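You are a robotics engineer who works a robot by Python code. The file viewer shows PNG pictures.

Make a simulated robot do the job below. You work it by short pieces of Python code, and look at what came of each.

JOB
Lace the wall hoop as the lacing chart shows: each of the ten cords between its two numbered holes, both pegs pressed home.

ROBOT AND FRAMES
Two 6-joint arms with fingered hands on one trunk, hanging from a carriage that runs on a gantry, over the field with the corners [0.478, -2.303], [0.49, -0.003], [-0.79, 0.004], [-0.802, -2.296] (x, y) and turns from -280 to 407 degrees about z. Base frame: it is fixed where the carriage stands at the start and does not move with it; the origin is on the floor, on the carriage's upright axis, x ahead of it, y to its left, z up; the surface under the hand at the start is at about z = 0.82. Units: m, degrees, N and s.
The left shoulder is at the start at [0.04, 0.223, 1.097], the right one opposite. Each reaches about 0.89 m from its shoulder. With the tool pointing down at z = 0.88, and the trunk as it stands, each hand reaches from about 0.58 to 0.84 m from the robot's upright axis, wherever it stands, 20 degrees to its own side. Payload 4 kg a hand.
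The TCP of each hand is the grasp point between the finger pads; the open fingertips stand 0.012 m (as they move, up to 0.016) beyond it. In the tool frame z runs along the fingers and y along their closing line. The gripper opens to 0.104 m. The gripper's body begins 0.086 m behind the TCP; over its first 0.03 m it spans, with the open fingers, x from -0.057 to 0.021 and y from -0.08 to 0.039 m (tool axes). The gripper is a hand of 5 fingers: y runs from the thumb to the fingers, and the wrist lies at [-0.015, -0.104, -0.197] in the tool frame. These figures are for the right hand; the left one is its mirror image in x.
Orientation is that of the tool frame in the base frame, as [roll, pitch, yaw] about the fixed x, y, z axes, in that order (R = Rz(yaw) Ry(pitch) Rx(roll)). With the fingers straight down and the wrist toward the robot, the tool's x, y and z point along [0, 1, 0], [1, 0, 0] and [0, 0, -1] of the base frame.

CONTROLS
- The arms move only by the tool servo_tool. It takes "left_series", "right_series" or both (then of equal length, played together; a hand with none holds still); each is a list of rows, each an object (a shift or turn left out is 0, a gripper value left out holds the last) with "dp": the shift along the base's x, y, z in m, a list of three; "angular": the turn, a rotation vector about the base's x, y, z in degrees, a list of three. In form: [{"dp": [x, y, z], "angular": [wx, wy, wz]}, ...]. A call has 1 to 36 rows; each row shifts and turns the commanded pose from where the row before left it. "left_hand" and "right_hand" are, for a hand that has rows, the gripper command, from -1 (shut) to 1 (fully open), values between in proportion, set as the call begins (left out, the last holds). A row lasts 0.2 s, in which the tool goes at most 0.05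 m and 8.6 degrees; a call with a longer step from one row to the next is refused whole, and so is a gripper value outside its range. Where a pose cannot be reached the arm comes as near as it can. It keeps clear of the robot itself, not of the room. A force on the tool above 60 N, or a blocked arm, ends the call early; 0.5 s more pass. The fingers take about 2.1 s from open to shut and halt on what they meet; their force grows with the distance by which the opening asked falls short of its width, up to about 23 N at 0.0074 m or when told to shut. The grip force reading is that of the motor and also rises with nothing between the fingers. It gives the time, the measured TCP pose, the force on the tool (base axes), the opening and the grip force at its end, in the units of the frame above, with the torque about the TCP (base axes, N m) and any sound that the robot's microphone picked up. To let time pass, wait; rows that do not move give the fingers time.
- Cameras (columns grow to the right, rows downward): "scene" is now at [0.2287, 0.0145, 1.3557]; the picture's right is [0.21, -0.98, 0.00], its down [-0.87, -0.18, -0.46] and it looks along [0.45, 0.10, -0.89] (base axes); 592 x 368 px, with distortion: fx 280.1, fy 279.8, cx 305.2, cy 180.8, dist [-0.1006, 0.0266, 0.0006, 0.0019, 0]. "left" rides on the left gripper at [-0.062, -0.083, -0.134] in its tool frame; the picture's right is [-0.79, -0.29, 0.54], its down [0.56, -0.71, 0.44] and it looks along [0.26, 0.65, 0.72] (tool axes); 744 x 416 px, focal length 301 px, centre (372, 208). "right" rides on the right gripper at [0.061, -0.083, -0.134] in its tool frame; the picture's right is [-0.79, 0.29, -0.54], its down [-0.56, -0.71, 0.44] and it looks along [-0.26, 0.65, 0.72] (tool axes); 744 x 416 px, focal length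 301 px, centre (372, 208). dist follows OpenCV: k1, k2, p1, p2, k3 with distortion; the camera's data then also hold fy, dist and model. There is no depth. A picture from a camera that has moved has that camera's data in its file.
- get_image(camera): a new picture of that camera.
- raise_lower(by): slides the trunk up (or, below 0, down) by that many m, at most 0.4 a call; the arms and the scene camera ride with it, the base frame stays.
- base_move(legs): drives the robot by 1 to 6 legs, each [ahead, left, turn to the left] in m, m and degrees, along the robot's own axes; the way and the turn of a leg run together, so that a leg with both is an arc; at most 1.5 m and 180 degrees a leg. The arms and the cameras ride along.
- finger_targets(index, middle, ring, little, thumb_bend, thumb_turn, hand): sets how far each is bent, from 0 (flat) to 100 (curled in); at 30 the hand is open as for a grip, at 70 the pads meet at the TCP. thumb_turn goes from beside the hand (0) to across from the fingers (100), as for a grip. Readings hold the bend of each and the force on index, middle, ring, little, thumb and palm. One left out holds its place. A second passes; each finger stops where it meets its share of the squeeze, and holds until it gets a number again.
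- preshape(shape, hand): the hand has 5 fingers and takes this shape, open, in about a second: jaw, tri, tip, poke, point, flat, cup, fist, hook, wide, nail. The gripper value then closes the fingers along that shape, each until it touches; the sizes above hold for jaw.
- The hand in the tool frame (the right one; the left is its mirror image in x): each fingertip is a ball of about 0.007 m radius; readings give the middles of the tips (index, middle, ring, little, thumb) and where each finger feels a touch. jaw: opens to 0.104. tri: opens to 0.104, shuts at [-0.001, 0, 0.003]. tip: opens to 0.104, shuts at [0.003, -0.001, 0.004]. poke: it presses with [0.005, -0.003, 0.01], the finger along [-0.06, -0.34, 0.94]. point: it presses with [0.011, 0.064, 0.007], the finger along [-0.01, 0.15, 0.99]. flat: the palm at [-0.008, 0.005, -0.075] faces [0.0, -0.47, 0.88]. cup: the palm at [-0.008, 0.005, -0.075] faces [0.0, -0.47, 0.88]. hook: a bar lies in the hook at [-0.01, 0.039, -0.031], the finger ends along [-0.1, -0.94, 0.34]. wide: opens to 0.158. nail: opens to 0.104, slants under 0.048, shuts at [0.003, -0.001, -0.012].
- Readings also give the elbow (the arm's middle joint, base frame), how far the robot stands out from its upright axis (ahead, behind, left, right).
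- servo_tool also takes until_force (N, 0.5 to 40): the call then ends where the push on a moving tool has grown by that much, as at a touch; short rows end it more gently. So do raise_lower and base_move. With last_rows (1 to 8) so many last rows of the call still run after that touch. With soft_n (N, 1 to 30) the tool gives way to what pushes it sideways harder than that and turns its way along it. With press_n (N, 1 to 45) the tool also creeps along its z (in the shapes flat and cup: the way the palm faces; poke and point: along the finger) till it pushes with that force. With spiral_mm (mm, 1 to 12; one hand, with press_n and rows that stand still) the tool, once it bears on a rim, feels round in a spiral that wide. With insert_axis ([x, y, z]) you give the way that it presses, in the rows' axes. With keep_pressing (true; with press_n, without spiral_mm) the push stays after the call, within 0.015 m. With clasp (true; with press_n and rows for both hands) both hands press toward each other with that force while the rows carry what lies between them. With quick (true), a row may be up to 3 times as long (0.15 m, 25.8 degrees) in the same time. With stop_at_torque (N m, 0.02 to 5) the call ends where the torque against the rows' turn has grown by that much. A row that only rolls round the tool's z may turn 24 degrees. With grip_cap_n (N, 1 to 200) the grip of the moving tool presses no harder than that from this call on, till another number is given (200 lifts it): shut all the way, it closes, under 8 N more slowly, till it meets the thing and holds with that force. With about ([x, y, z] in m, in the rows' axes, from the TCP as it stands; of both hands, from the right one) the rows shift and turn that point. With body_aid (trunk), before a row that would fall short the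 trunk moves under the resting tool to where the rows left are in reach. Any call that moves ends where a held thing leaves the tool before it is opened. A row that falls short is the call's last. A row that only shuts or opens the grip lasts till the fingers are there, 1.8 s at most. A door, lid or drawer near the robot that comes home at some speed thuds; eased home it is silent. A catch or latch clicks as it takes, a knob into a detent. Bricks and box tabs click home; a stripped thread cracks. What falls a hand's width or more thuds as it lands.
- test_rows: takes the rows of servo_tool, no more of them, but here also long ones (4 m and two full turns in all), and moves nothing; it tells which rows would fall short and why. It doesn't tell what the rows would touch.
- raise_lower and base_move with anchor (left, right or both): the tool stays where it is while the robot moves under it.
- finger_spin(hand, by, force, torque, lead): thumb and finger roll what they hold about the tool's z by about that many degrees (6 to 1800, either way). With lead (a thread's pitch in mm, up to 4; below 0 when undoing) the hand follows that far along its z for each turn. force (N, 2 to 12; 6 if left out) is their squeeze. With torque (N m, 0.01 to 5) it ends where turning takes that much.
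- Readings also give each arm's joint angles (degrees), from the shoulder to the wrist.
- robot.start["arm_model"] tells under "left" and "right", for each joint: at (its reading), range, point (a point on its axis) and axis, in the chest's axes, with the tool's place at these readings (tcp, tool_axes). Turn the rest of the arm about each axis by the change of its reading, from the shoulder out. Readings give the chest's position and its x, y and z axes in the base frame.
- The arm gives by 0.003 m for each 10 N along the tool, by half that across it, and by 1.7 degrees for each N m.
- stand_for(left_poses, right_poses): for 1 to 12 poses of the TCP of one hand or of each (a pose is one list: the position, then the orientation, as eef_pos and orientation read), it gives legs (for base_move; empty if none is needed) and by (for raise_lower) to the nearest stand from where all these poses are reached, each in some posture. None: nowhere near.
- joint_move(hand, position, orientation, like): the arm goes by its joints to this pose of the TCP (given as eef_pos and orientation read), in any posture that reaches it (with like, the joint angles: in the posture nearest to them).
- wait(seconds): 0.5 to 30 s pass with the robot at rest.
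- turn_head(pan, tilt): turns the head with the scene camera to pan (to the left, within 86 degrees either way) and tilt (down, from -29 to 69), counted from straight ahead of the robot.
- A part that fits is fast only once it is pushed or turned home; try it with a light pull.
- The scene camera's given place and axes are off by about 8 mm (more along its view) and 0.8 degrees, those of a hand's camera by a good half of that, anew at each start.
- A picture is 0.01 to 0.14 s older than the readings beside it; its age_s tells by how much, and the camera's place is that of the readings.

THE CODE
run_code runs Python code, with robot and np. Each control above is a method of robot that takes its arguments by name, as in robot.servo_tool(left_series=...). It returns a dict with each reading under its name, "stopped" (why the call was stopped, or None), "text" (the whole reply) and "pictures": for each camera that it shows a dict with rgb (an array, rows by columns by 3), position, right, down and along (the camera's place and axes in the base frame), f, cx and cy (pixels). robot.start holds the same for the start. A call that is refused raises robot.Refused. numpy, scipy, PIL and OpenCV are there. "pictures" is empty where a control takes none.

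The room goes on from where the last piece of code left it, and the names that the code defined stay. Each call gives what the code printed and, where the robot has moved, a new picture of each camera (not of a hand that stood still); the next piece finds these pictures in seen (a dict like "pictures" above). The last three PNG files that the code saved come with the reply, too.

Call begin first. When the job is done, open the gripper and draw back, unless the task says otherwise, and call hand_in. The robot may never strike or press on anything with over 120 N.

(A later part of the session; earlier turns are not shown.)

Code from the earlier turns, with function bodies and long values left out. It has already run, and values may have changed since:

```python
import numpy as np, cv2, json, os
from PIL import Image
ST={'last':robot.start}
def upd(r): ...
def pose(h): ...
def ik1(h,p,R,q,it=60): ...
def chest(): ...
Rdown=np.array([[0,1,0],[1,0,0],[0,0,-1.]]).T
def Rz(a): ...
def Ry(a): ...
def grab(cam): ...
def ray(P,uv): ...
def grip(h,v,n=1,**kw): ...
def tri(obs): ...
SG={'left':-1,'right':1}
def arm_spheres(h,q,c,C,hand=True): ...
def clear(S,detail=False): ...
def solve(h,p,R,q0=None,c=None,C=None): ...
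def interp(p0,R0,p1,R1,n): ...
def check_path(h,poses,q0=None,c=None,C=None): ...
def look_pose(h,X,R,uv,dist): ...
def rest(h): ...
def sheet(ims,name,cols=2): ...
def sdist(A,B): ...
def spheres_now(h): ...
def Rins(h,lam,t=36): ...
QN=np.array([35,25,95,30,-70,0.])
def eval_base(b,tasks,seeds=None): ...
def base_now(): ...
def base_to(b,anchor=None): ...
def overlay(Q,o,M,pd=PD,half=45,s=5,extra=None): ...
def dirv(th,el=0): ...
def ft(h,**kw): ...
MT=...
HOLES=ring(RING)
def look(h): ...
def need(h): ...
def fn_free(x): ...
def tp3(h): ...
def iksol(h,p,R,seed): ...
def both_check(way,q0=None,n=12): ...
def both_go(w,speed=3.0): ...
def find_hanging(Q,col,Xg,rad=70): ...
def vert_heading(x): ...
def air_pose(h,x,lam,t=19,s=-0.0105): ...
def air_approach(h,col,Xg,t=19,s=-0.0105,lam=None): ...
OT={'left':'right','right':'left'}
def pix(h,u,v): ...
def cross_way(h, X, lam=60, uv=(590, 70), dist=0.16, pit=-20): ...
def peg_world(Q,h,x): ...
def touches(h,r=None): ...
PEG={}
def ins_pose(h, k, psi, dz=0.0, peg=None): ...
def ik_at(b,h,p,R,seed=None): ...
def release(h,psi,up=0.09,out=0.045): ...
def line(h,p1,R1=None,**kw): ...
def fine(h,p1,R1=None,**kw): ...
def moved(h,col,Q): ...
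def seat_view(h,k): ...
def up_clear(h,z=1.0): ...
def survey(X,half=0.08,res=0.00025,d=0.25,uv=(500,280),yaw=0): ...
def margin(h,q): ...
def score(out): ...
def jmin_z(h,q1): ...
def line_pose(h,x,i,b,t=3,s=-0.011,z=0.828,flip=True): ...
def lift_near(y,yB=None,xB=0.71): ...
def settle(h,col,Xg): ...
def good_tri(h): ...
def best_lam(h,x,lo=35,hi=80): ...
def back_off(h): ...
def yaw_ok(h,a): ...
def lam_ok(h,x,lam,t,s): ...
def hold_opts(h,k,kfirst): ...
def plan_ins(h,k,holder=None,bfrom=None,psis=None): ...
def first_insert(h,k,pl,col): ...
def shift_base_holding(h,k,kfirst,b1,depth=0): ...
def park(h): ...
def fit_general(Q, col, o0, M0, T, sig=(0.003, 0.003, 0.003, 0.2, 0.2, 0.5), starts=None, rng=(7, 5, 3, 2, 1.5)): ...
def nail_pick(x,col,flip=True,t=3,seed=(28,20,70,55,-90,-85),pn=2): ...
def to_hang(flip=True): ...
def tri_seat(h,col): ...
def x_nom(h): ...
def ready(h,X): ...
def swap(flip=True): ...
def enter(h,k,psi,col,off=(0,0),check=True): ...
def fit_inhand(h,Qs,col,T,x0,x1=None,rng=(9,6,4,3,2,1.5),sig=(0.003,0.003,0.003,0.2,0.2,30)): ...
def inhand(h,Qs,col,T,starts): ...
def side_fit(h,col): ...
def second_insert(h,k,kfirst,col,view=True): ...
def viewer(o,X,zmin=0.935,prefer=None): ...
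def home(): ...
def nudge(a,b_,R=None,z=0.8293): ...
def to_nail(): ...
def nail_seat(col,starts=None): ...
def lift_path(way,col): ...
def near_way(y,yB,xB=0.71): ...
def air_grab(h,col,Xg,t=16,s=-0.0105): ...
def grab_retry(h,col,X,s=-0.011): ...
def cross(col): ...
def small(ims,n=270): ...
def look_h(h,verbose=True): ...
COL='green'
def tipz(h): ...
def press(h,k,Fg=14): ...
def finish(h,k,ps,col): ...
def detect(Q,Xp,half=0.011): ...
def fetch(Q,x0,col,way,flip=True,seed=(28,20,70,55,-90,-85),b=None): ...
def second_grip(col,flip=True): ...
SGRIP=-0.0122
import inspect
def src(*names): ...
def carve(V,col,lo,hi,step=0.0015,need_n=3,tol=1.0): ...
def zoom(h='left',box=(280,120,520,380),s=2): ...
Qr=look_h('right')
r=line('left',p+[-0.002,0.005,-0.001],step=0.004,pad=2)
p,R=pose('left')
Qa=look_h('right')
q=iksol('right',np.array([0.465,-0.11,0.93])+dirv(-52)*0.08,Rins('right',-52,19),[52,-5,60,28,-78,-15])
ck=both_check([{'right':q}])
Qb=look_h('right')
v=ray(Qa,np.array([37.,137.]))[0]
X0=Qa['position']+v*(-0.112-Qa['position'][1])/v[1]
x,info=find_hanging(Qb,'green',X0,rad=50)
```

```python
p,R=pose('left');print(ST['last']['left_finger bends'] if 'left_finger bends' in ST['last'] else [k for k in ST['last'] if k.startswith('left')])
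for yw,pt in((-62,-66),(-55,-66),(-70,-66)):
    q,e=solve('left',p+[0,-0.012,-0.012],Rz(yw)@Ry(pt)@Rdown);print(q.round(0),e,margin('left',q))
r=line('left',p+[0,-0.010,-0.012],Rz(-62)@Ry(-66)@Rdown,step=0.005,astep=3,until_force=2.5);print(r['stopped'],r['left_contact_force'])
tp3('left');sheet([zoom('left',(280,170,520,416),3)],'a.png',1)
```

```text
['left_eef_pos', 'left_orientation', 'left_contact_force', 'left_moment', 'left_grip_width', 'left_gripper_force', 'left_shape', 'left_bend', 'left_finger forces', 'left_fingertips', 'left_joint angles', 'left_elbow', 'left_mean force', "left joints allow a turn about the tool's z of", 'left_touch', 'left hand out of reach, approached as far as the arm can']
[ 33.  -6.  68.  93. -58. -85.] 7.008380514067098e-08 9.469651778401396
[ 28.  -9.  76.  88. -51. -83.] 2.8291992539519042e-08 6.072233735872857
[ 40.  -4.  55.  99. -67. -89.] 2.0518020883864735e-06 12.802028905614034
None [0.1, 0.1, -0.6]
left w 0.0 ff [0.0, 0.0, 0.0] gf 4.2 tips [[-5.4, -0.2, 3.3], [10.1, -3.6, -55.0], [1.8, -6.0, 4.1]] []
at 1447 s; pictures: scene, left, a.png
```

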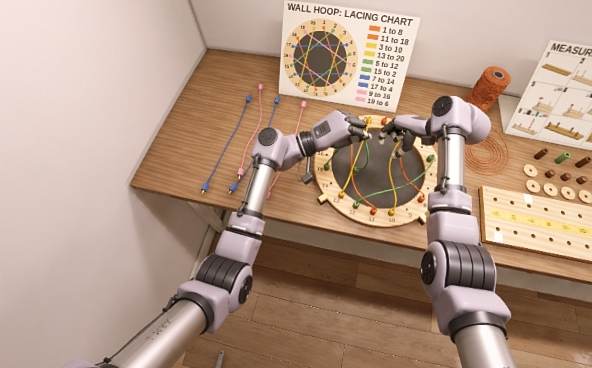

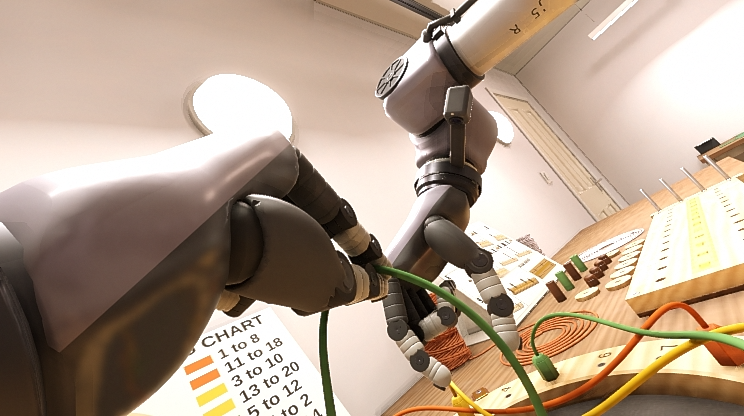

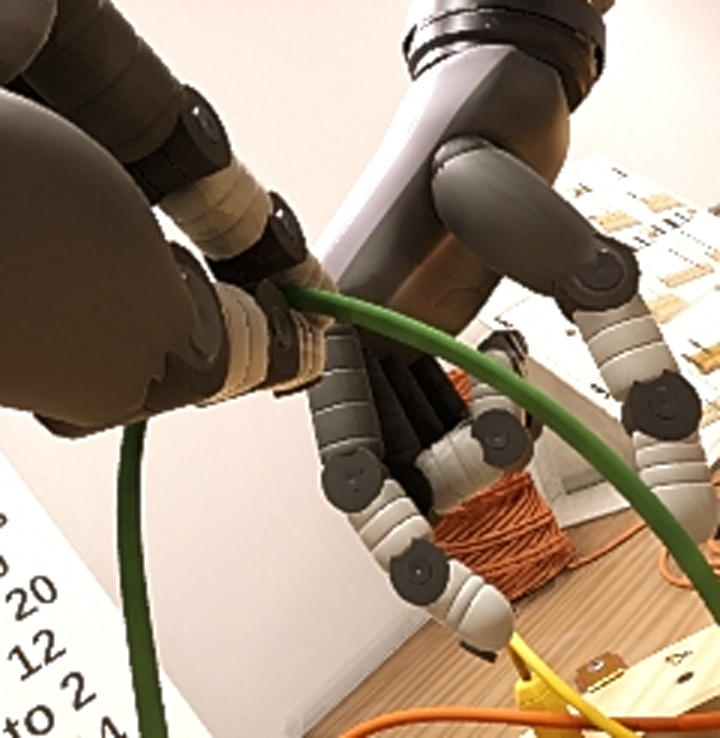

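```python
bd=ST['last']['left_bend'];print(bd)
p,R=pose('left');r=line('left',p+[0,-0.006,0.008],step=0.003,until_force=1.2);print(r['left_contact_force'],pose('left')[0])
ft('left',index=int(bd[0])-7);tp3('left');ims=[zoom('left',(280,170,520,416),2)]
p,R=pose('left');r=line('left',p+[0,-0.008,0.008],step=0.003,until_force=2.5);print(r['left_contact_force'],pose('left')[0]);ims.append(zoom('left',(280,170,520,416),2))
ims.append(zoom('right',(100,0,420,330),1.5));sheet(ims,'a.png',3)
```

```text
[71.0, 98.0, 100.0, 100.0, 70.0, 100.0]
[-0.9, 0.5, -0.3] [ 0.4866 -0.1083  1.014 ]
left w 0.0 ff [0.0, 0.0, 0.0] gf 0.0 tips [[-6.3, 8.3, 4.7], [10.1, -3.6, -55.0], [1.3, -1.3, 3.1]] []
[-0.2, 0.4, -1.0] [ 0.4865 -0.1159  1.023 ]
Traceback (most recent call last):
  File "code140", line 5, in <module>
    ims.append(zoom('right',(100,0,420,330),1.5));sheet(ims,'a.png',3)
                                                  ~~~~~^^^^^^^^^^^^^^^
  File "code17", line 17, in sheet
    Image.fromarray(np.vstack([np.hstack(ims[i:i+cols]) for i in range(0,len(ims),cols)])).save(name)
                               ~~~~~~~~~^^^^^^^^^^^^^^^
ValueError: all the input array dimensions except for the concatenation axis must match exactly, but along dimension 0, the array at index 0 has size 492 and the array at index 2 has size 495
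at 1451 s; pictures: scene, left
```

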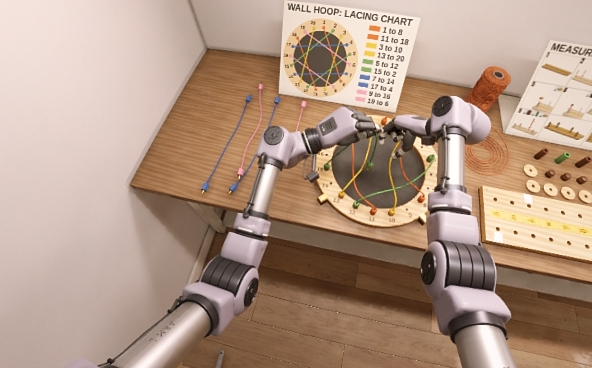

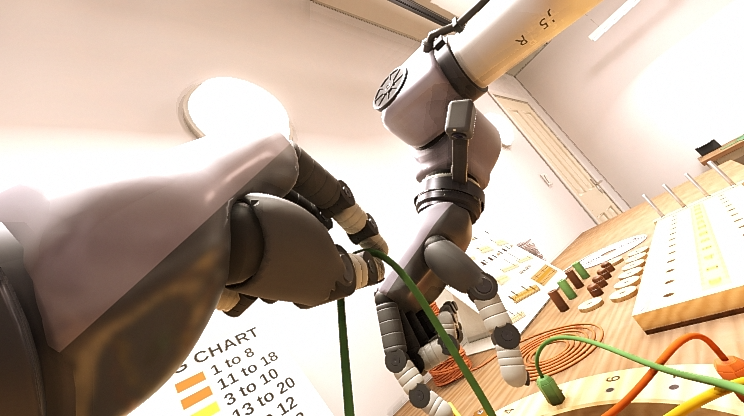

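```python
pr,Rr=pose('right');line('right',pr+[0.005,-0.03,0],step=0.012)
r=line('left',[0.487,-0.14,1.021],step=0.004,until_force=2.5);print(r['stopped'],r['left_contact_force'],pose('left')[0])
upd(robot.wait(seconds=2));Qb=look_h('right')
x,info=find_hanging(Qb,'green',np.array([0.468,-0.138,0.895]),rad=45);print(x,info)
sheet([overlay(Qb,*fn_free(x),half=70,s=4)],'a.png',2)
SL=spheres_now('left');c,C=chest()
for lam in range(-35,-80,-5):
    qr,e=solve('right',*air_pose('right',x,lam,15,SGRIP));print(lam,qr.round(0),round(e,4),round(margin('right',qr),1),round(sdist(SL,arm_spheres('right',qr,c,C)),3),round((lam+104+30-vert_heading(x)+30)%60-30))
```

```text
None [-0.1, 0.3, -1.2] [ 0.4862 -0.1404  1.0196]
pnp [4, 14, 17, 19] [0.4 0.4 0.1] rms 0.03
[ 0.4716 -0.1507  0.8911  0.0041  0.0053  8.6845] {'n': 60, 'med': 0.05, 'inl': 1.0, 'sd': array([0.0004, 0.0013, 0.0032, 0.0226, 0.0445, 2.3642])}
-35 [ 51.  -6.  49.  34. -86. -44.] 0.0 13.1 0.05 18
-40 [ 48.  -6.  55.  32. -85. -39.] 0.0 12.2 0.051 13
-45 [ 45.  -6.  59.  29. -84. -34.] 0.0 11.3 0.052 8
-50 [ 43.  -7.  63.  27. -82. -29.] 0.0 10.2 0.053 3
-55 [ 41.  -8.  67.  24. -81. -24.] 0.0 9.1 0.053 -2
-60 [ 39.  -9.  69.  21. -80. -20.] 0.0 7.9 0.054 -7
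-65 [ 37. -10.  72.  17. -78. -15.] 0.0 6.5 0.054 -12
-70 [ 36. -11.  74.  13. -77. -10.] 0.0 5.1 0.055 -17
-75 [ 34. -12.  76.   9. -75.  -6.] 0.0 3.6 0.054 -22
at 1457 s; pictures: scene, right, left, a.png
```

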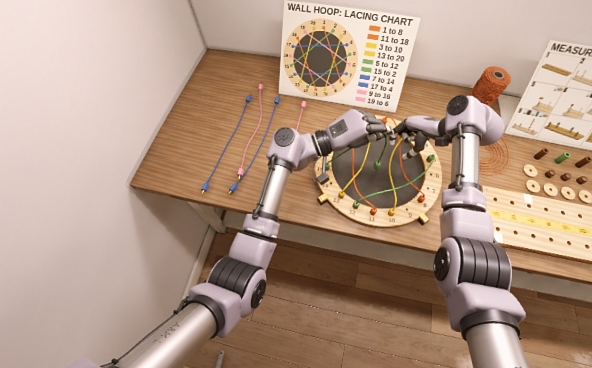

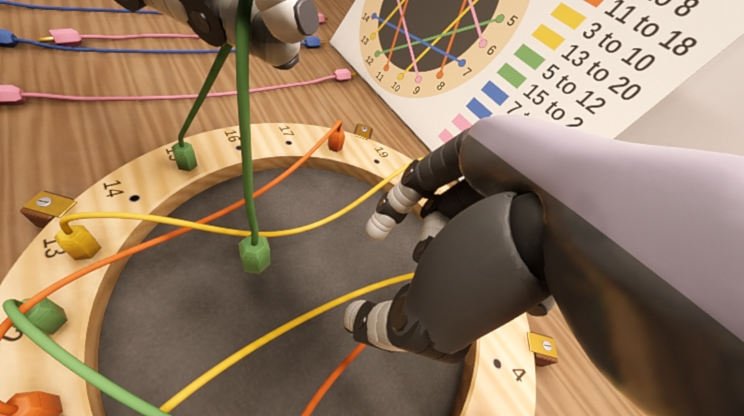

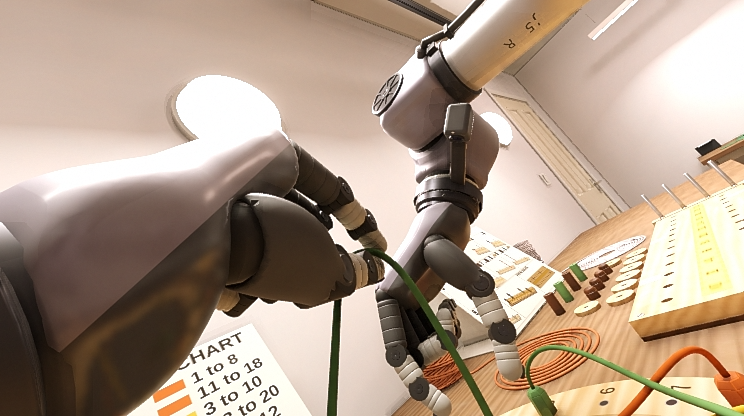

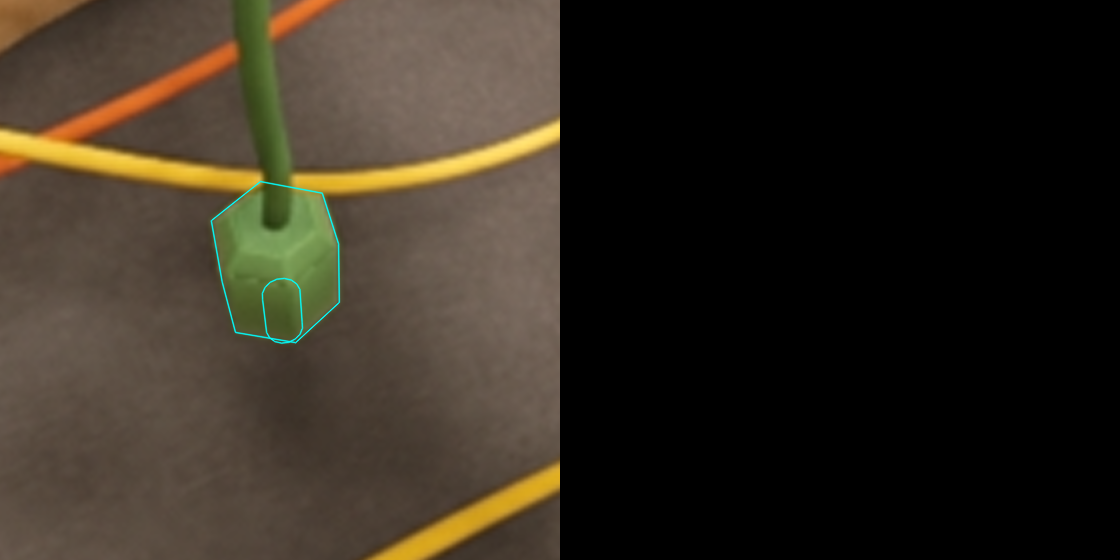

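```python
h='right'
x,ims,info,e=air_approach(h,'green',x[:3]+[0,0,0.011],15,SGRIP,lam=-53)
grip(h,-0.55,1);grip(h,-1,8,grip_cap_n=8);upd(robot.wait(seconds=0.7));tp3(h);need(h)
im,s_,off,x=tri_seat(h,'green');PEG[h]=x;print(ST['last']['left_contact_force'],ST['last']['right_contact_force'])
sheet(ims+[im],'a.png',4)
```

```text
far [ 0.4713 -0.1509  0.8904  0.0029 -0.0022  8.27  ] 0.04 1.0 lam -53 (-52.0, 0.26993252428221126)
mid [ 0.472  -0.1508  0.8879  0.0056 -0.0002 10.2653] 0.08 0.96
near [ 0.4731 -0.1519  0.8887 -0.0001 -0.0077  9.2528] 0.01 1.0 err [-0.1669 -0.8403  0.3651]
right w 0.0103 ff [7.6, 0.1, 7.7] gf 7.5 tips [[6.7, 9.5, 3.6], [-10.9, -2.6, -59.3], [-1.6, -13.6, 2.1]] ['right_touch: [[0.0043, 0.0066, 0.0046], -, -, -, [0.0016, -0.0094, 0.0034]]']
tri seat: s -13.1 off -0.6 roll 29 tilt [-16.   3.] score 41 gap 24.6
[0.6, -0.1, -0.2] [0.5, -0.8, -0.1]
at 1464 s; pictures: scene, right, a.png
```

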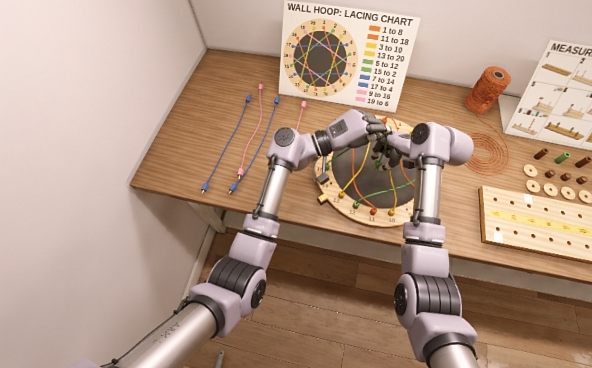

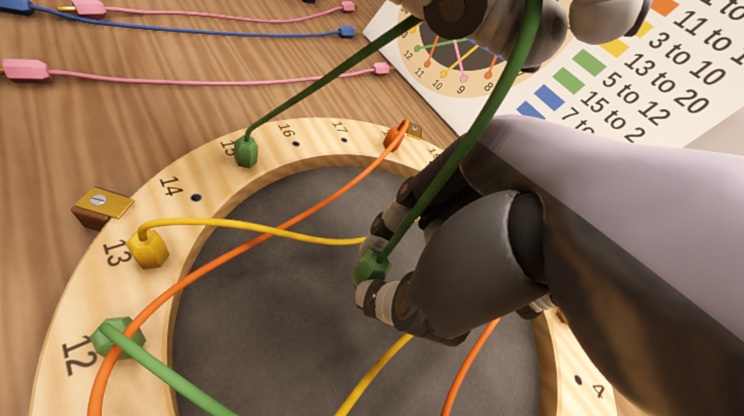

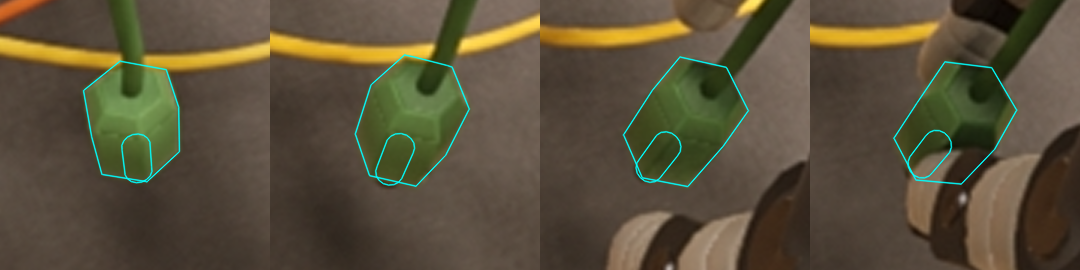

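```python
upd(robot.preshape(shape='tip',hand='left')) if False else None
grip('left',-0.35,4,grip_cap_n=200);tp3('left');need('right')
p,R=pose('left');r=line('left',p+[-0.035,0.03,0.0],Rz(-55)@Ry(-50)@Rdown,step=0.006,astep=3,until_force=2);print(r['stopped'],r['left_contact_force']);need('right')
ims=[zoom('left',(200,120,560,416),2)]
if not r['stopped']:
    r=line('left',p+[-0.075,0.06,0.01],Rz(-48)@Ry(-30)@Rdown,step=0.008,astep=3,until_force=2);print(r['stopped'],r['left_contact_force']);need('right')
ims.append(zoom('left',(200,120,560,416),2));sheet(ims,'a.png',2)
```

```text
left w 0.0347 ff [0.0, 0.0, 0.0] gf 0.0 tips [[-7.8, 23.1, 4.8], [9.6, -3.2, -47.2], [-0.2, -25.3, 3.0]] []
Traceback (most recent call last):
  File "code143", line 3, in <module>
    p,R=pose('left');r=line('left',p+[-0.035,0.03,0.0],Rz(-55)@Ry(-50)@Rdown,step=0.006,astep=3,until_force=2);print(r['stopped'],r['left_contact_force']);need('right')
                       ~~~~^^^^^^^^^^^^^^^^^^^^^^^^^^^^^^^^^^^^^^^^^^^^^^^^^^^^^^^^^^^^^^^^^^^^^^^^^^^^^^^^^^^
  File "code71", line 7, in line
    R1=pose(h)[1] if R1 is None else R1;r=_line(h,p1,R1,**kw)
                                          ~~~~~^^^^^^^^^^^^^^
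  File "code16", line 56, in line
    if ck['err']>1e-3 or ck['margin']<minmargin or ck['clear']<minclear or ck['jump']>30: raise Exception('bad path %s'%ck)
                                                                                          ^^^^^^^^^^^^^^^^^^^^^^^^^^^^^^^^^
Exception: bad path {'q': array([ 23.5637, -17.5799,  93.3482,  52.2342, -61.7696, -57.3347]), 'margin': np.float64(-3.6), 'clear': np.float64(0.133), 'jump': np.float64(4.8), 'err': np.float64(0.0)}
at 1466 s; pictures: scene, left
```

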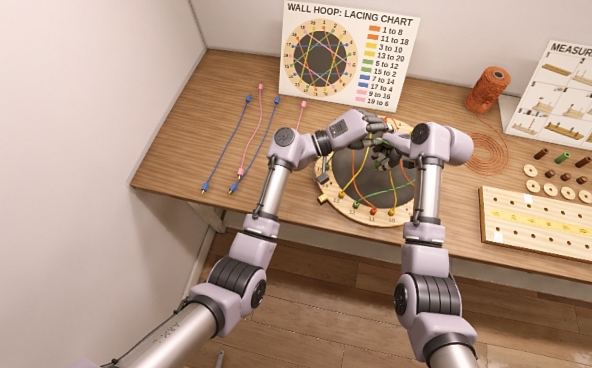

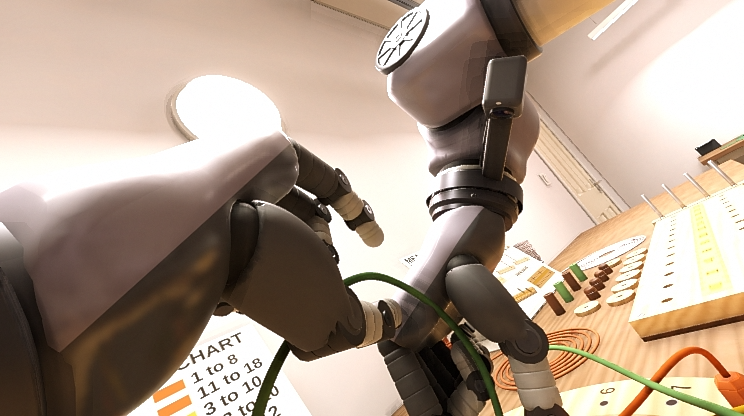

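```python
p,R=pose('left');ims=[]
for dp,yw,pt in(([-0.025,0.04,-0.008],-68,-62),([-0.055,0.085,0.0],-66,-50),([-0.07,0.15,0.01],-55,-30)):
    r=line('left',p+dp,Rz(yw)@Ry(pt)@Rdown,step=0.008,astep=3,until_force=2);print(r['stopped'],r['left_contact_force']);need('right')
    ims.append(zoom('left',(200,120,640,416),1.2))
    if r['stopped']: break
sheet(ims,'a.png',3)
```

```text
None [-0.4, -0.2, -0.3]
None [0.0, 0.8, -0.6]
None [-0.6, -0.1, 0.0]
at 1474 s; pictures: scene, left, a.png
```

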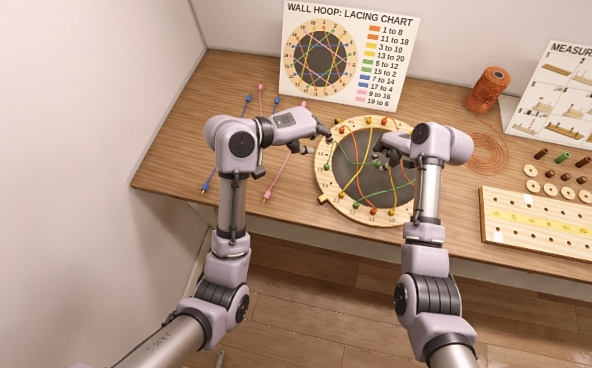

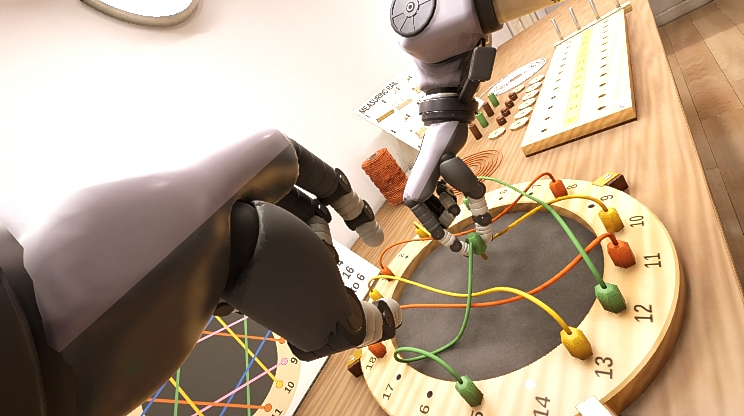

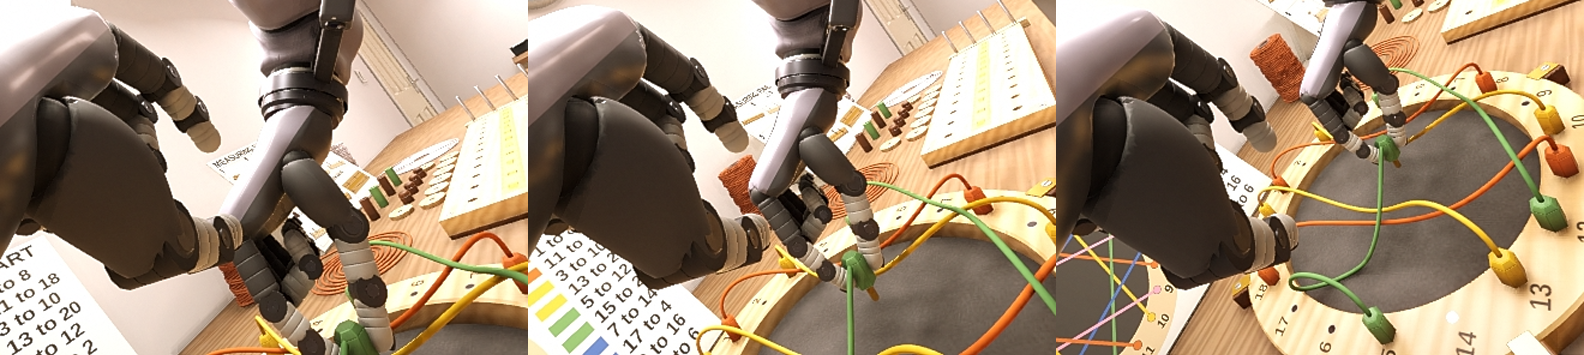

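```python
s_=inspect.getsource(enter).replace('>2.2:','>1.4:');exec(s_);ENTER_SRC=s_
s_=inspect.getsource(press).replace(">6.5: raise Exception('stiff early')",">4.8: run_rows(h,[{'dp':[0,0,0.003]}]*4+[Z0]);raise Exception('stiff early')");exec(s_);PRESS_SRC=s_
h='right'
line(h,[0.48,-0.175,0.97],step=0.012);need(h)
w,po,d=cross_way(h,[0.48,-0.17,1.04],uv=(600,60),dist=0.19,pit=-15);ck=both_check([w]);print(ck);assert ck[0][0]>0.035
both_go(w);rest(h);need(h)
x=PEG[h];PEG[h],ims=inhand(h,[look(h),look('left')],COL,touches(h),starts=[x+np.r_[0,0,0,t_,0,0] for t_ in(0,0.12,-0.12)]);sheet(ims,'a.png',2)
print(tipz(h))
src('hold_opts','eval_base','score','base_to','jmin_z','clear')
```

```text
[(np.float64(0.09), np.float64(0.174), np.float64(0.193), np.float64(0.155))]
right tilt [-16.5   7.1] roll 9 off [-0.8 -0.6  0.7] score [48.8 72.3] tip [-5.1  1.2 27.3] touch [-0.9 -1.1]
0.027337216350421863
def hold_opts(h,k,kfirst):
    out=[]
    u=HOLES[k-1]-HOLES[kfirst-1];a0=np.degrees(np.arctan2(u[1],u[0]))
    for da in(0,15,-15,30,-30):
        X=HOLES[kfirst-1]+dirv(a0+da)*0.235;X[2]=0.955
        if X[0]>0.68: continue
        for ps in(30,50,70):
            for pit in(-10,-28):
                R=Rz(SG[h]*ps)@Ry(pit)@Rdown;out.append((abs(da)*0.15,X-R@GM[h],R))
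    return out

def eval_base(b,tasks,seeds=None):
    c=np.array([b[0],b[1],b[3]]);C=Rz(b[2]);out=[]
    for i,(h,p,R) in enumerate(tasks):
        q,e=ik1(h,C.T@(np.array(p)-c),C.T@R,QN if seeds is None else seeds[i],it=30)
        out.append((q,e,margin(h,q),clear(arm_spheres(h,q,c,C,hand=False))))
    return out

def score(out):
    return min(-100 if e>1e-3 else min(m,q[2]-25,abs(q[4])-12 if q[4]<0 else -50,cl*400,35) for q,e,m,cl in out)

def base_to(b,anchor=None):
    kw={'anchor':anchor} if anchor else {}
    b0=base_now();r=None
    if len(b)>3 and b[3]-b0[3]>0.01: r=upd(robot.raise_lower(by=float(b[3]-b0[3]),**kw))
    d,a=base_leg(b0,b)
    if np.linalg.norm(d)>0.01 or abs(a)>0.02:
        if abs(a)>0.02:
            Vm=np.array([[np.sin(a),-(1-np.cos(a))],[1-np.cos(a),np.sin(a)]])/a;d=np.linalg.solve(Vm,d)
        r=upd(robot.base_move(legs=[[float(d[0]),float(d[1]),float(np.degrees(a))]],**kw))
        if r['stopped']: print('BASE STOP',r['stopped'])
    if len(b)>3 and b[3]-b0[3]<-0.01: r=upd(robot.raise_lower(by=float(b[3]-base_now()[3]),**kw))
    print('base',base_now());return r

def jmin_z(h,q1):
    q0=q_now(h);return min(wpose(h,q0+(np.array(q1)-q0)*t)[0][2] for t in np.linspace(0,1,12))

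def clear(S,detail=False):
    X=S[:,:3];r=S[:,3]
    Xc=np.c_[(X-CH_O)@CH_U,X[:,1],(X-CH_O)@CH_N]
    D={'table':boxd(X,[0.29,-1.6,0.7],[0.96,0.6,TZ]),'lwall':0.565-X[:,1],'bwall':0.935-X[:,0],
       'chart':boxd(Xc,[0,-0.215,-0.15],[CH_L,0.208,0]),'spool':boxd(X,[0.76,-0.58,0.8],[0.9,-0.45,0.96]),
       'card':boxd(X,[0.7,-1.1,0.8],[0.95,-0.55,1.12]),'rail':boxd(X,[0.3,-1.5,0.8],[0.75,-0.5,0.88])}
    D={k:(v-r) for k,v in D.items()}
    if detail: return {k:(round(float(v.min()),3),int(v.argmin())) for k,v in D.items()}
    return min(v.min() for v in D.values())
at 1480 s; pictures: scene, right, left, a.png
```

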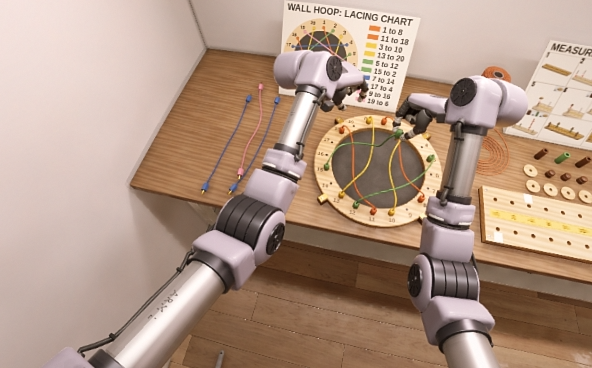

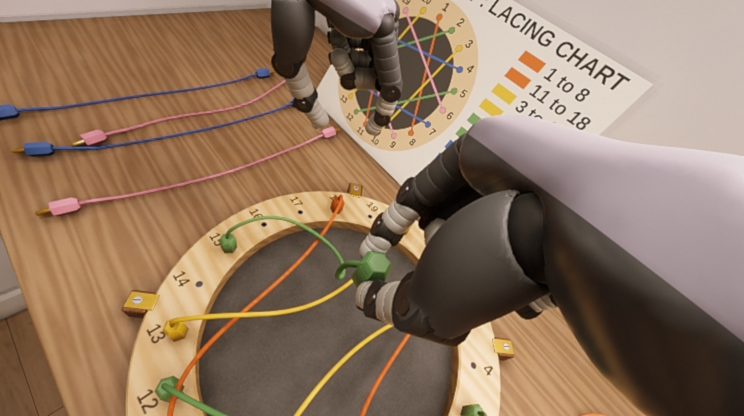

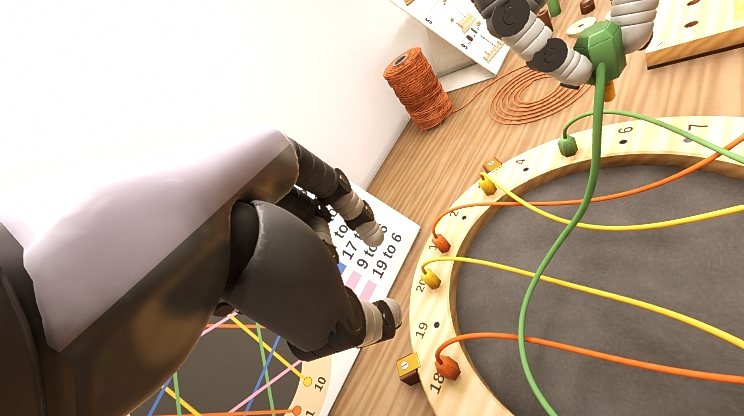

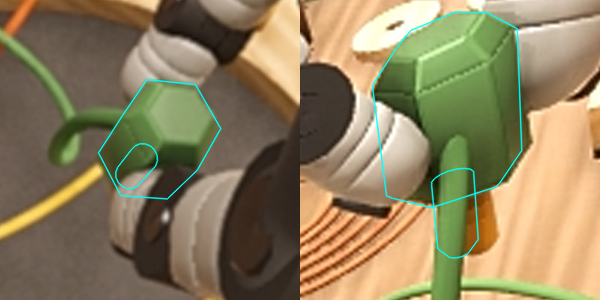

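```python
Ql=look('left');Qr=look('right')
a=cv2.resize(Ql['rgb'][0:170,520:690],(680,680),interpolation=cv2.INTER_CUBIC);b=cv2.resize(Qr['rgb'][215:325,310:420],(680,680),interpolation=cv2.INTER_CUBIC)
sheet([a,b],'a.png',2);tp3('right');print(upd(robot.wait(seconds=0.6)).get('right_mean force'))
```

```text
right w 0.0098 ff [7.6, 0.0, 7.6] gf 8.5 tips [[6.7, 9.5, 3.6], [-10.9, -2.6, -59.3], [-0.8, -15.1, 3.7]] ['right_touch: [[0.0051, 0.0043, 0.0043], -, -, -, [0.0006, -0.0084, 0.0031]]']
[0.18, 0.08, 0.01]
at 1481 s; pictures: scene, a.png
```

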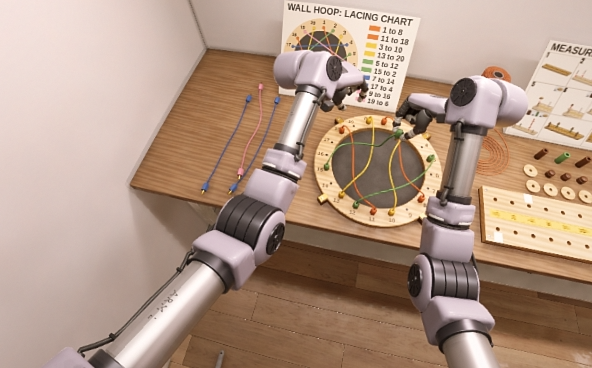

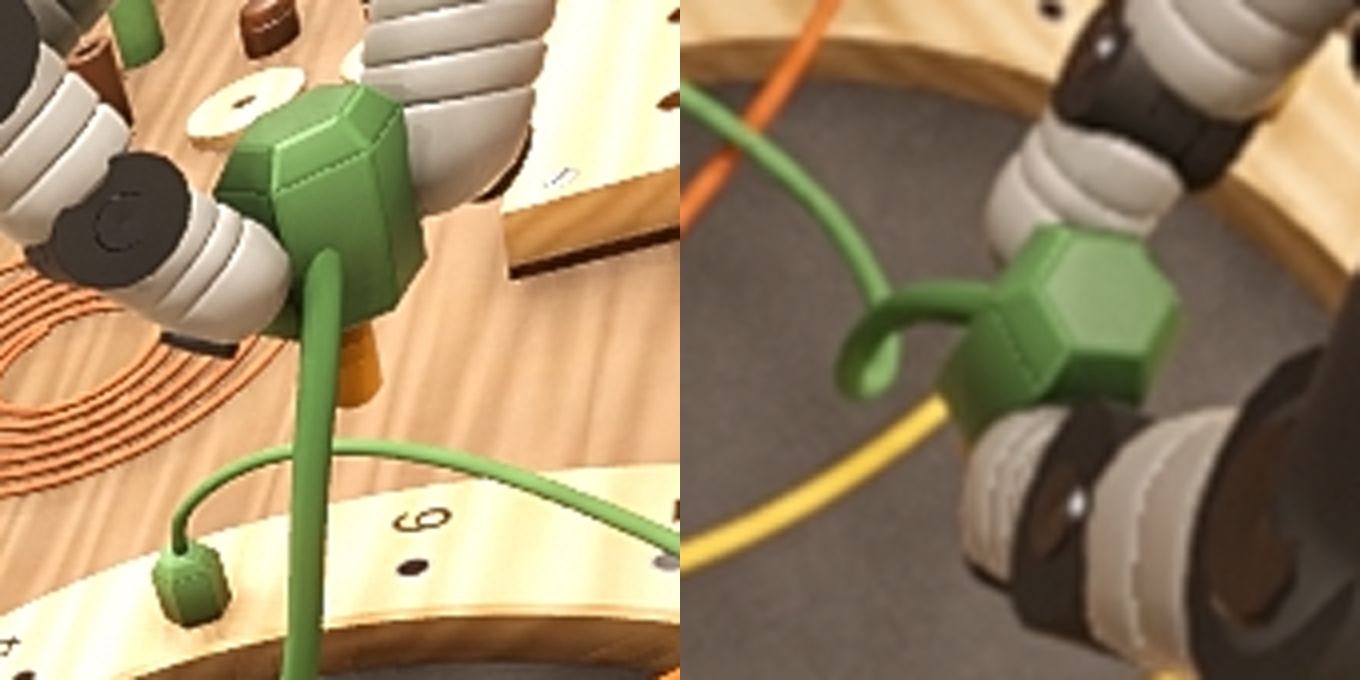

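```python
def view_opts(o,X,prefer=None,zmin=0.935):
    best=[]
    for yaw in(15,30,45,60,75):
        for pit in(0,-15,-30,-45):
            for uv in((600,70),(620,140),(640,220),(520,90),(520,200)):
                for dist in(0.19,0.23,0.28,0.32):
                    R=Rz(SG[o]*yaw)@Ry(pit)@Rdown;p=look_pose(o,X,R,pix(o,*uv),dist)
                    if p[2]<zmin or clear(np.array([np.r_[p,0.035]]))<0.035: continue
                    d=p+R@MT[o][0]-X;el=np.degrees(np.arcsin(d[2]/np.linalg.norm(d)));hd=np.degrees(np.arctan2(d[1],d[0]))
                    cost=el*0.5+dist*150+(abs((hd-prefer+180)%360-180)*0.3 if prefer is not None else 0)
                    best.append((cost,p,R,el,hd,dist))
    best.sort(key=lambda a:a[0]);return best
def view_at(o,opts,b,So,n=150):
    c=np.array([b[0],b[1],b[3]]);C=np.eye(3)
    for cost,p,R,el,hd,dist in opts[:n]:
        q,e=ik1(o,p-c,R,QN,it=25)
        if e>1e-3 or margin(o,q)<3 or q[4]<-95 or q[4]>-10 or q[2]<20: continue
        S=arm_spheres(o,q,c,C)
        if sdist(S,So)<0.045 or clear(S)<0.035: continue
        return cost,q,p,el,hd,dist
import time
def plan_iv(h,k,top=40):
    bfrom=base_now();L=[];X=HOLES[k-1];o=OT[h]
    for dx in(0.55,0.60,0.65,0.70):
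        for dy in(0.0,0.05,0.10,0.15,0.2,0.26):
            b=(min(X[0]-dx,0.08),min(X[1]+SG[h]*dy,-0.005),0,1.295)
            for ps in np.array([15,30,45,60])*SG[h]:
                s=score(eval_base(b,[(h,)+ins_pose(h,k,ps,d) for d in(-0.012,0.07)]))
                if s>5: L.append((min(s,12)-8*np.hypot(b[0]-bfrom[0],b[1]-bfrom[1])-0.02*abs(abs(ps)-30),s,b,int(ps)))
    L.sort(key=lambda a:-a[0]);OP={};out=[]
    for sc,s,b,ps in L[:top]:
        if ps not in OP: OP[ps]=view_opts(o,X+[0,0,0.044],ps+SG[h]*100)
        So=arm_spheres(h,ik_at(b,h,*ins_pose(h,k,ps,0.024)),np.array([b[0],b[1],b[3]]),np.eye(3));v=view_at(o,OP[ps],b,So)
        if v: out.append((sc-0.4*v[0],b,ps,round(s),v))
    out.sort(key=lambda a:-a[0]);return out
t0=time.time();out=plan_iv('right',2,top=20);print(time.time()-t0)
for o_ in out[:6]: print(round(o_[0],1),np.round(o_[1],3),o_[2],o_[3],round(o_[4][0]),o_[4][1].round(0),o_[4][2].round(3),np.round(o_[4][3:],2))
```

```text
2.807018280029297
-11.7 [-0.036 -0.063  0.     1.295] 15 12 56 [ 43.  -8.  58.  61. -45. -65.] [ 0.718 -0.049  0.973] [ 26.46 113.89   0.28]
-12.1 [ 0.014 -0.063  0.     1.295] 15 12 56 [ 32. -10.  77.  53. -50. -57.] [ 0.718 -0.049  0.973] [ 26.46 113.89   0.28]
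-12.7 [ 0.014 -0.013  0.     1.295] 15 18 57 [ 34.  -8.  68.  67. -60. -71.] [ 0.683 -0.032  0.938] [ 16.29 111.91   0.32]
-12.7 [ 0.014 -0.005  0.     1.295] 15 19 57 [ 34.  -9.  68.  66. -60. -71.] [ 0.683 -0.032  0.938] [ 16.29 111.91   0.32]
-13.1 [ 0.064 -0.013  0.     1.295] 15 16 57 [ 24. -10.  84.  62. -64. -66.] [ 0.683 -0.032  0.938] [ 16.29 111.91   0.32]
-13.1 [ 0.064 -0.005  0.     1.295] 15 17 57 [ 24. -11.  83.  61. -63. -66.] [ 0.683 -0.032  0.938] [ 16.29 111.91   0.32]
at 1481 s; pictures: none, as the robot has not moved
```

```python
def viewer(o,X,zmin=0.935,prefer=None):
    So=spheres_now(OT[o]);c,C=chest()
    for cost,p,R,el,hd,dist in view_opts(o,np.array(X),prefer,zmin)[:200]:
        q,e=solve(o,p,R,QN)
        if e>1e-3 or margin(o,q)<2.5 or q[4]<-95 or q[4]>-10 or q[2]<20: continue
        S=arm_spheres(o,q,c,C);ck=both_check([{o:q}],n=8)[0]
        if sdist(S,So)<0.042 or clear(S)<0.033 or ck[0]<0.03 or ck[1]<0.03 or jmin_z(o,q)<0.932: continue
        print('viewer',p,round(el),round(hd),dist);return q
    raise Exception('no view')
def bring(h,k,kfirst,col):
    o=OT[h];park(o);out=plan_iv(h,k,top=25);assert out,'no stand with a view';_,b,ps,s,v=out[0];print(np.round(b,3),ps,s)
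    shift_base_holding(h,k,kfirst,b);ST['ps']=ps
    u=HOLES[k-1]-HOLES[kfirst-1];u/=np.linalg.norm(u);p,R=ins_pose(h,k,ps,0.06)
    for along,z,pit in((0.2,1.03,-20),(0.23,1.0,-15),(0.25,0.97,-10)):
        X=HOLES[kfirst-1]+u*along;X[2]=z;Rw=Rz(ps)@Ry(pit)@Rz(-ps)@R;p0,R0=pose(h)
        ck=check_path(h,interp(p0,R0,X,Rw,5)+interp(X,Rw,p,R,5))
        if ck['margin']>2.5 and ck['err']<1e-3 and both_check([{h:solve(h,X,Rw)[0]}])[0][0]>0.03: line(h,X,Rw,step=0.015,astep=4);break
    else: print('no high waypoint')
    line(h,p-u*0.012,R,step=0.015,astep=4);line(h,*ins_pose(h,k,ps,0.024),step=0.01);need(h)
    q=viewer(o,HOLES[k-1]+[0,0,0.044],prefer=ps+SG[h]*100)
    both_go({o:q});rest(o);return side_fit(h,col)
ims=bring('right',2,15,COL);sheet([cv2.resize(i,(500,500)) for i in ims],'a.png',2)
```

```text
[-0.036 -0.063  0.     1.295] 15 12
base [-0.0347 -0.0635  0.0344  1.2945]
viewer [ 0.7181 -0.0493  0.9735] 26 114 0.28
pnp [19] [0.4 0.1 0.2] rms 0.03
pnp [2] [ 0.6 -0.1  0.5] rms 0.04
right tilt [-14.    1.5] roll 11 off [-0.1 -1.4  1. ] score [39.5 62.5] tip [-4.7 -0.8 29.7] touch [ 0.  -0.2]
at 1500 s; pictures: scene, right, left, a.png
```

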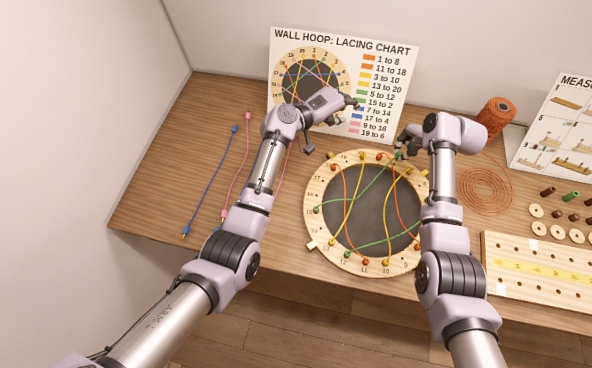

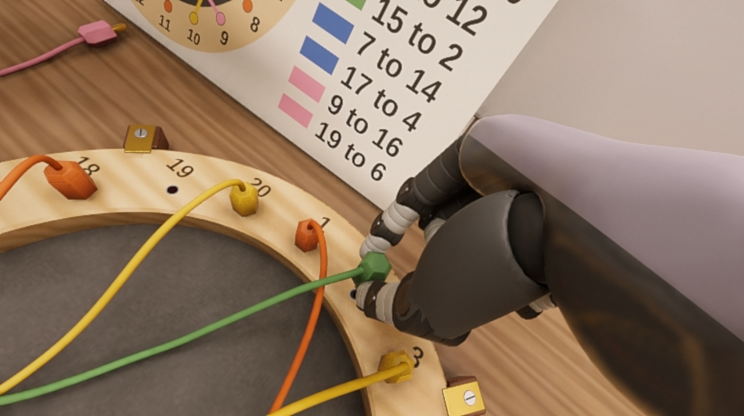

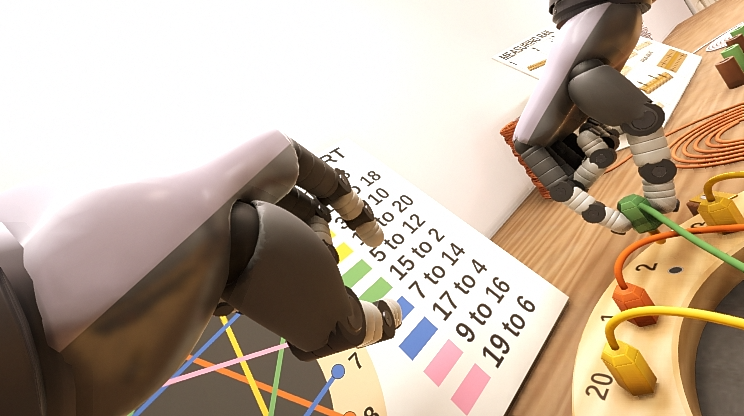

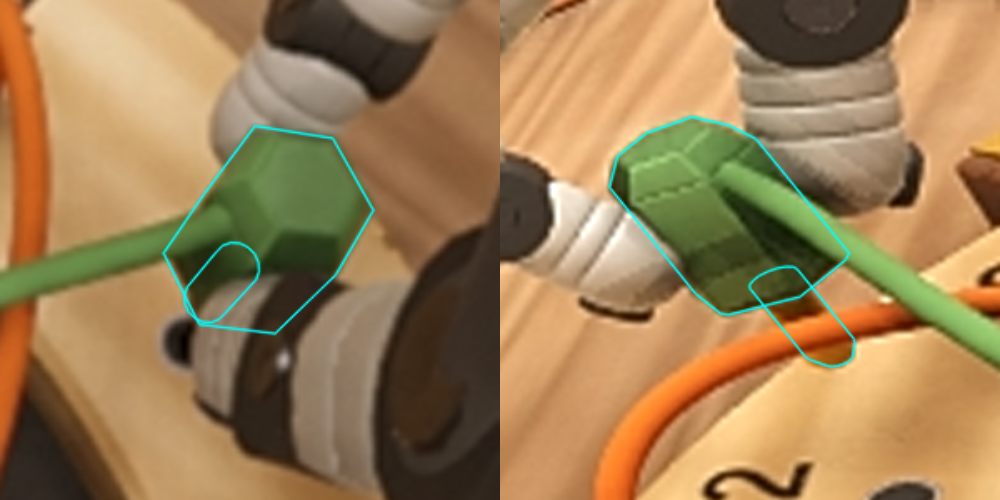

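```python
h='right';k=2;ps=ST['ps']
ims=enter(h,k,ps,COL)
Qo=look_h('left');Qh=look_h(h,False);o,M,_=peg_world(Qh,h,PEG[h])
sheet([overlay(Qh,o,M,half=50,s=5),overlay(Qo,o,M,half=50,s=5,extra=HOLES[[k-1]])],'a.png',2)
```

```text
pnp [2, 19] [0.1 0.4 0.7] rms 0.04
own-view tip change [-0.7  0.6  0. ] [42.8]
align [[-0.5, 0.5, 3.8]]
tip [ 0.2  0.4 -3.7] F [-0.6, 0.0, 0.1] mean [0.04, 0.28, 0.09] ff [7.6, 0.0, 7.4] []
at 1504 s; pictures: scene, right, a.png
```

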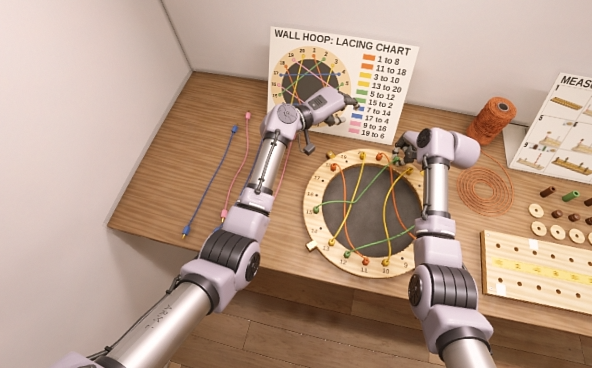

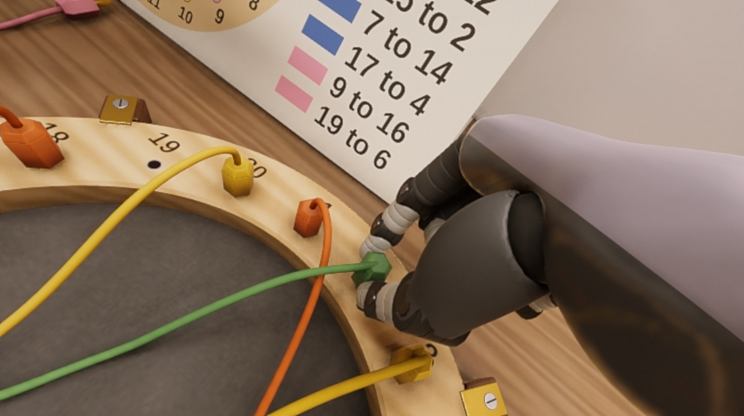

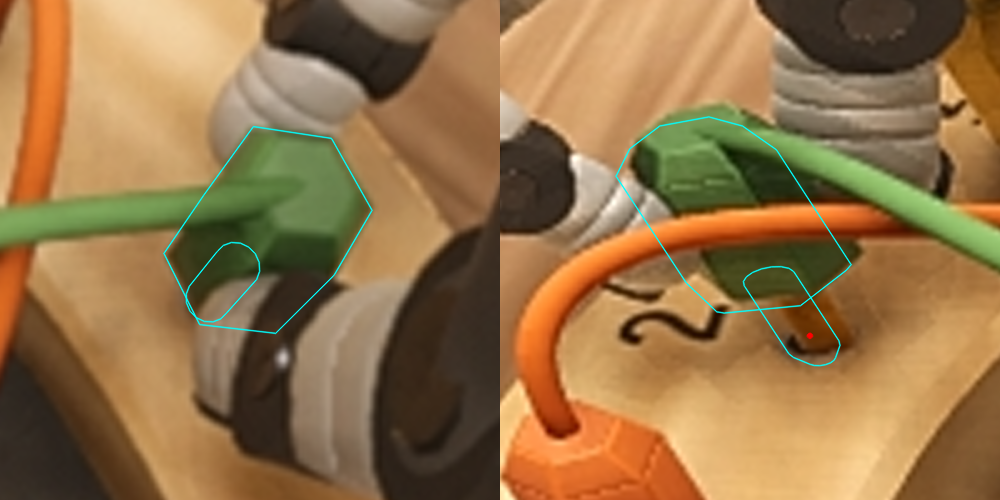

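```python
press(h,k);release(h,ps,out=0.03)
sheet([seat_view('right',2),seat_view('left',2),seat_view('right',20)],'a.png',3)
```

```text
tip [ 0.9 -0.2 -7.9] F [0.4, 0.2, 2.8] mean [0.07, 0.08, 2.58] ff [8.3, 0.0, 8.0] []
push [3.1, 4.2, 6.0, 7.4, 6.0, 6.1] snap tip [  2.    0.2 -17.3]
pull [2.48, 0.27, -2.22] None
released [0.5, -0.2, 0.7] [] []
at 1518 s; pictures: scene, right, a.png
```

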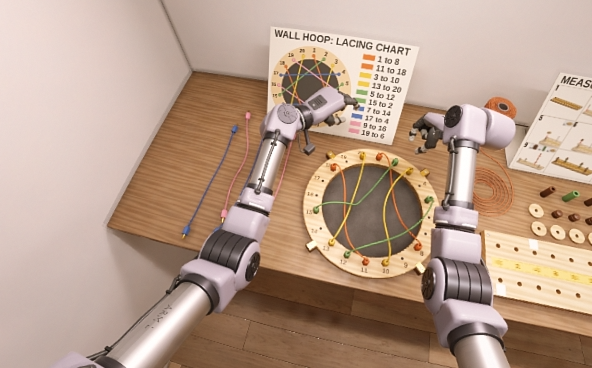

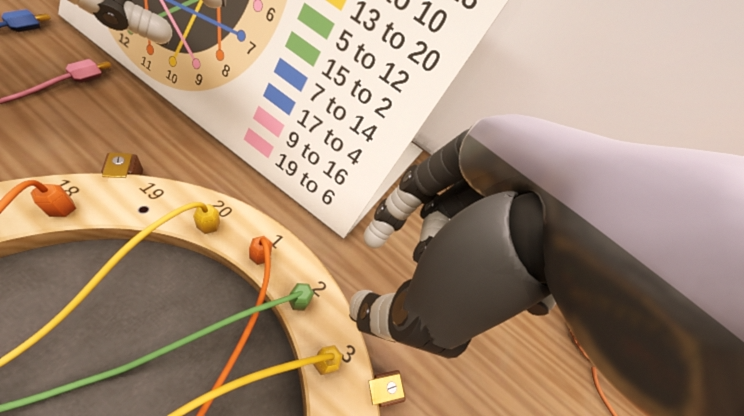

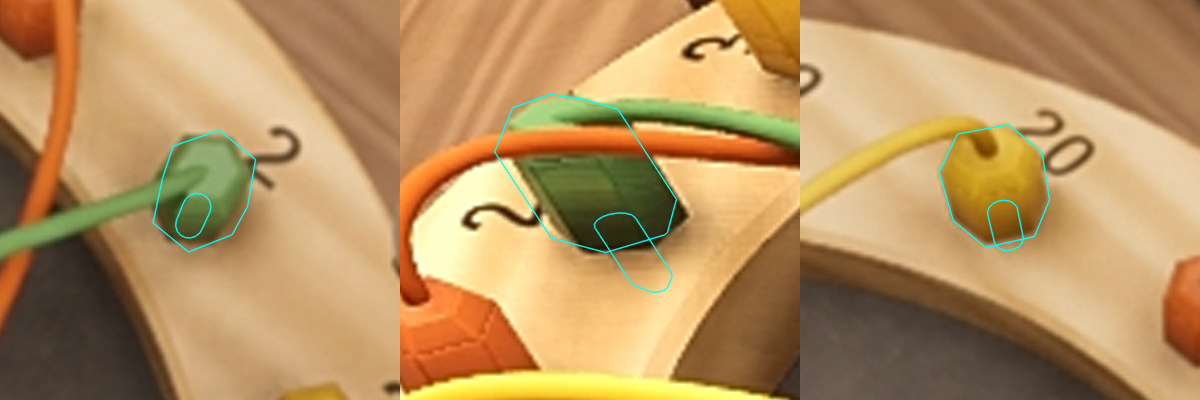

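```python
def second_insert(h,k,kfirst,col):
    ims=bring(h,k,kfirst,col);ST['ims']=ims;ps=ST['ps']
    enter(h,k,ps,col);press(h,k);release(h,ps,out=0.03)
    return ims+[cv2.resize(seat_view(h,k),(300,300))]
home();COL='blue'
im=seat_view('left',15);Image.fromarray(im).save('b.png')
Q=survey([0.37,0.24],0.12,0.0004,0.28)
```

```text
base [-0.1808 -0.1289 -0.0745  1.2944]
at 1533 s; pictures: scene, right, left, b.png, a.png
```

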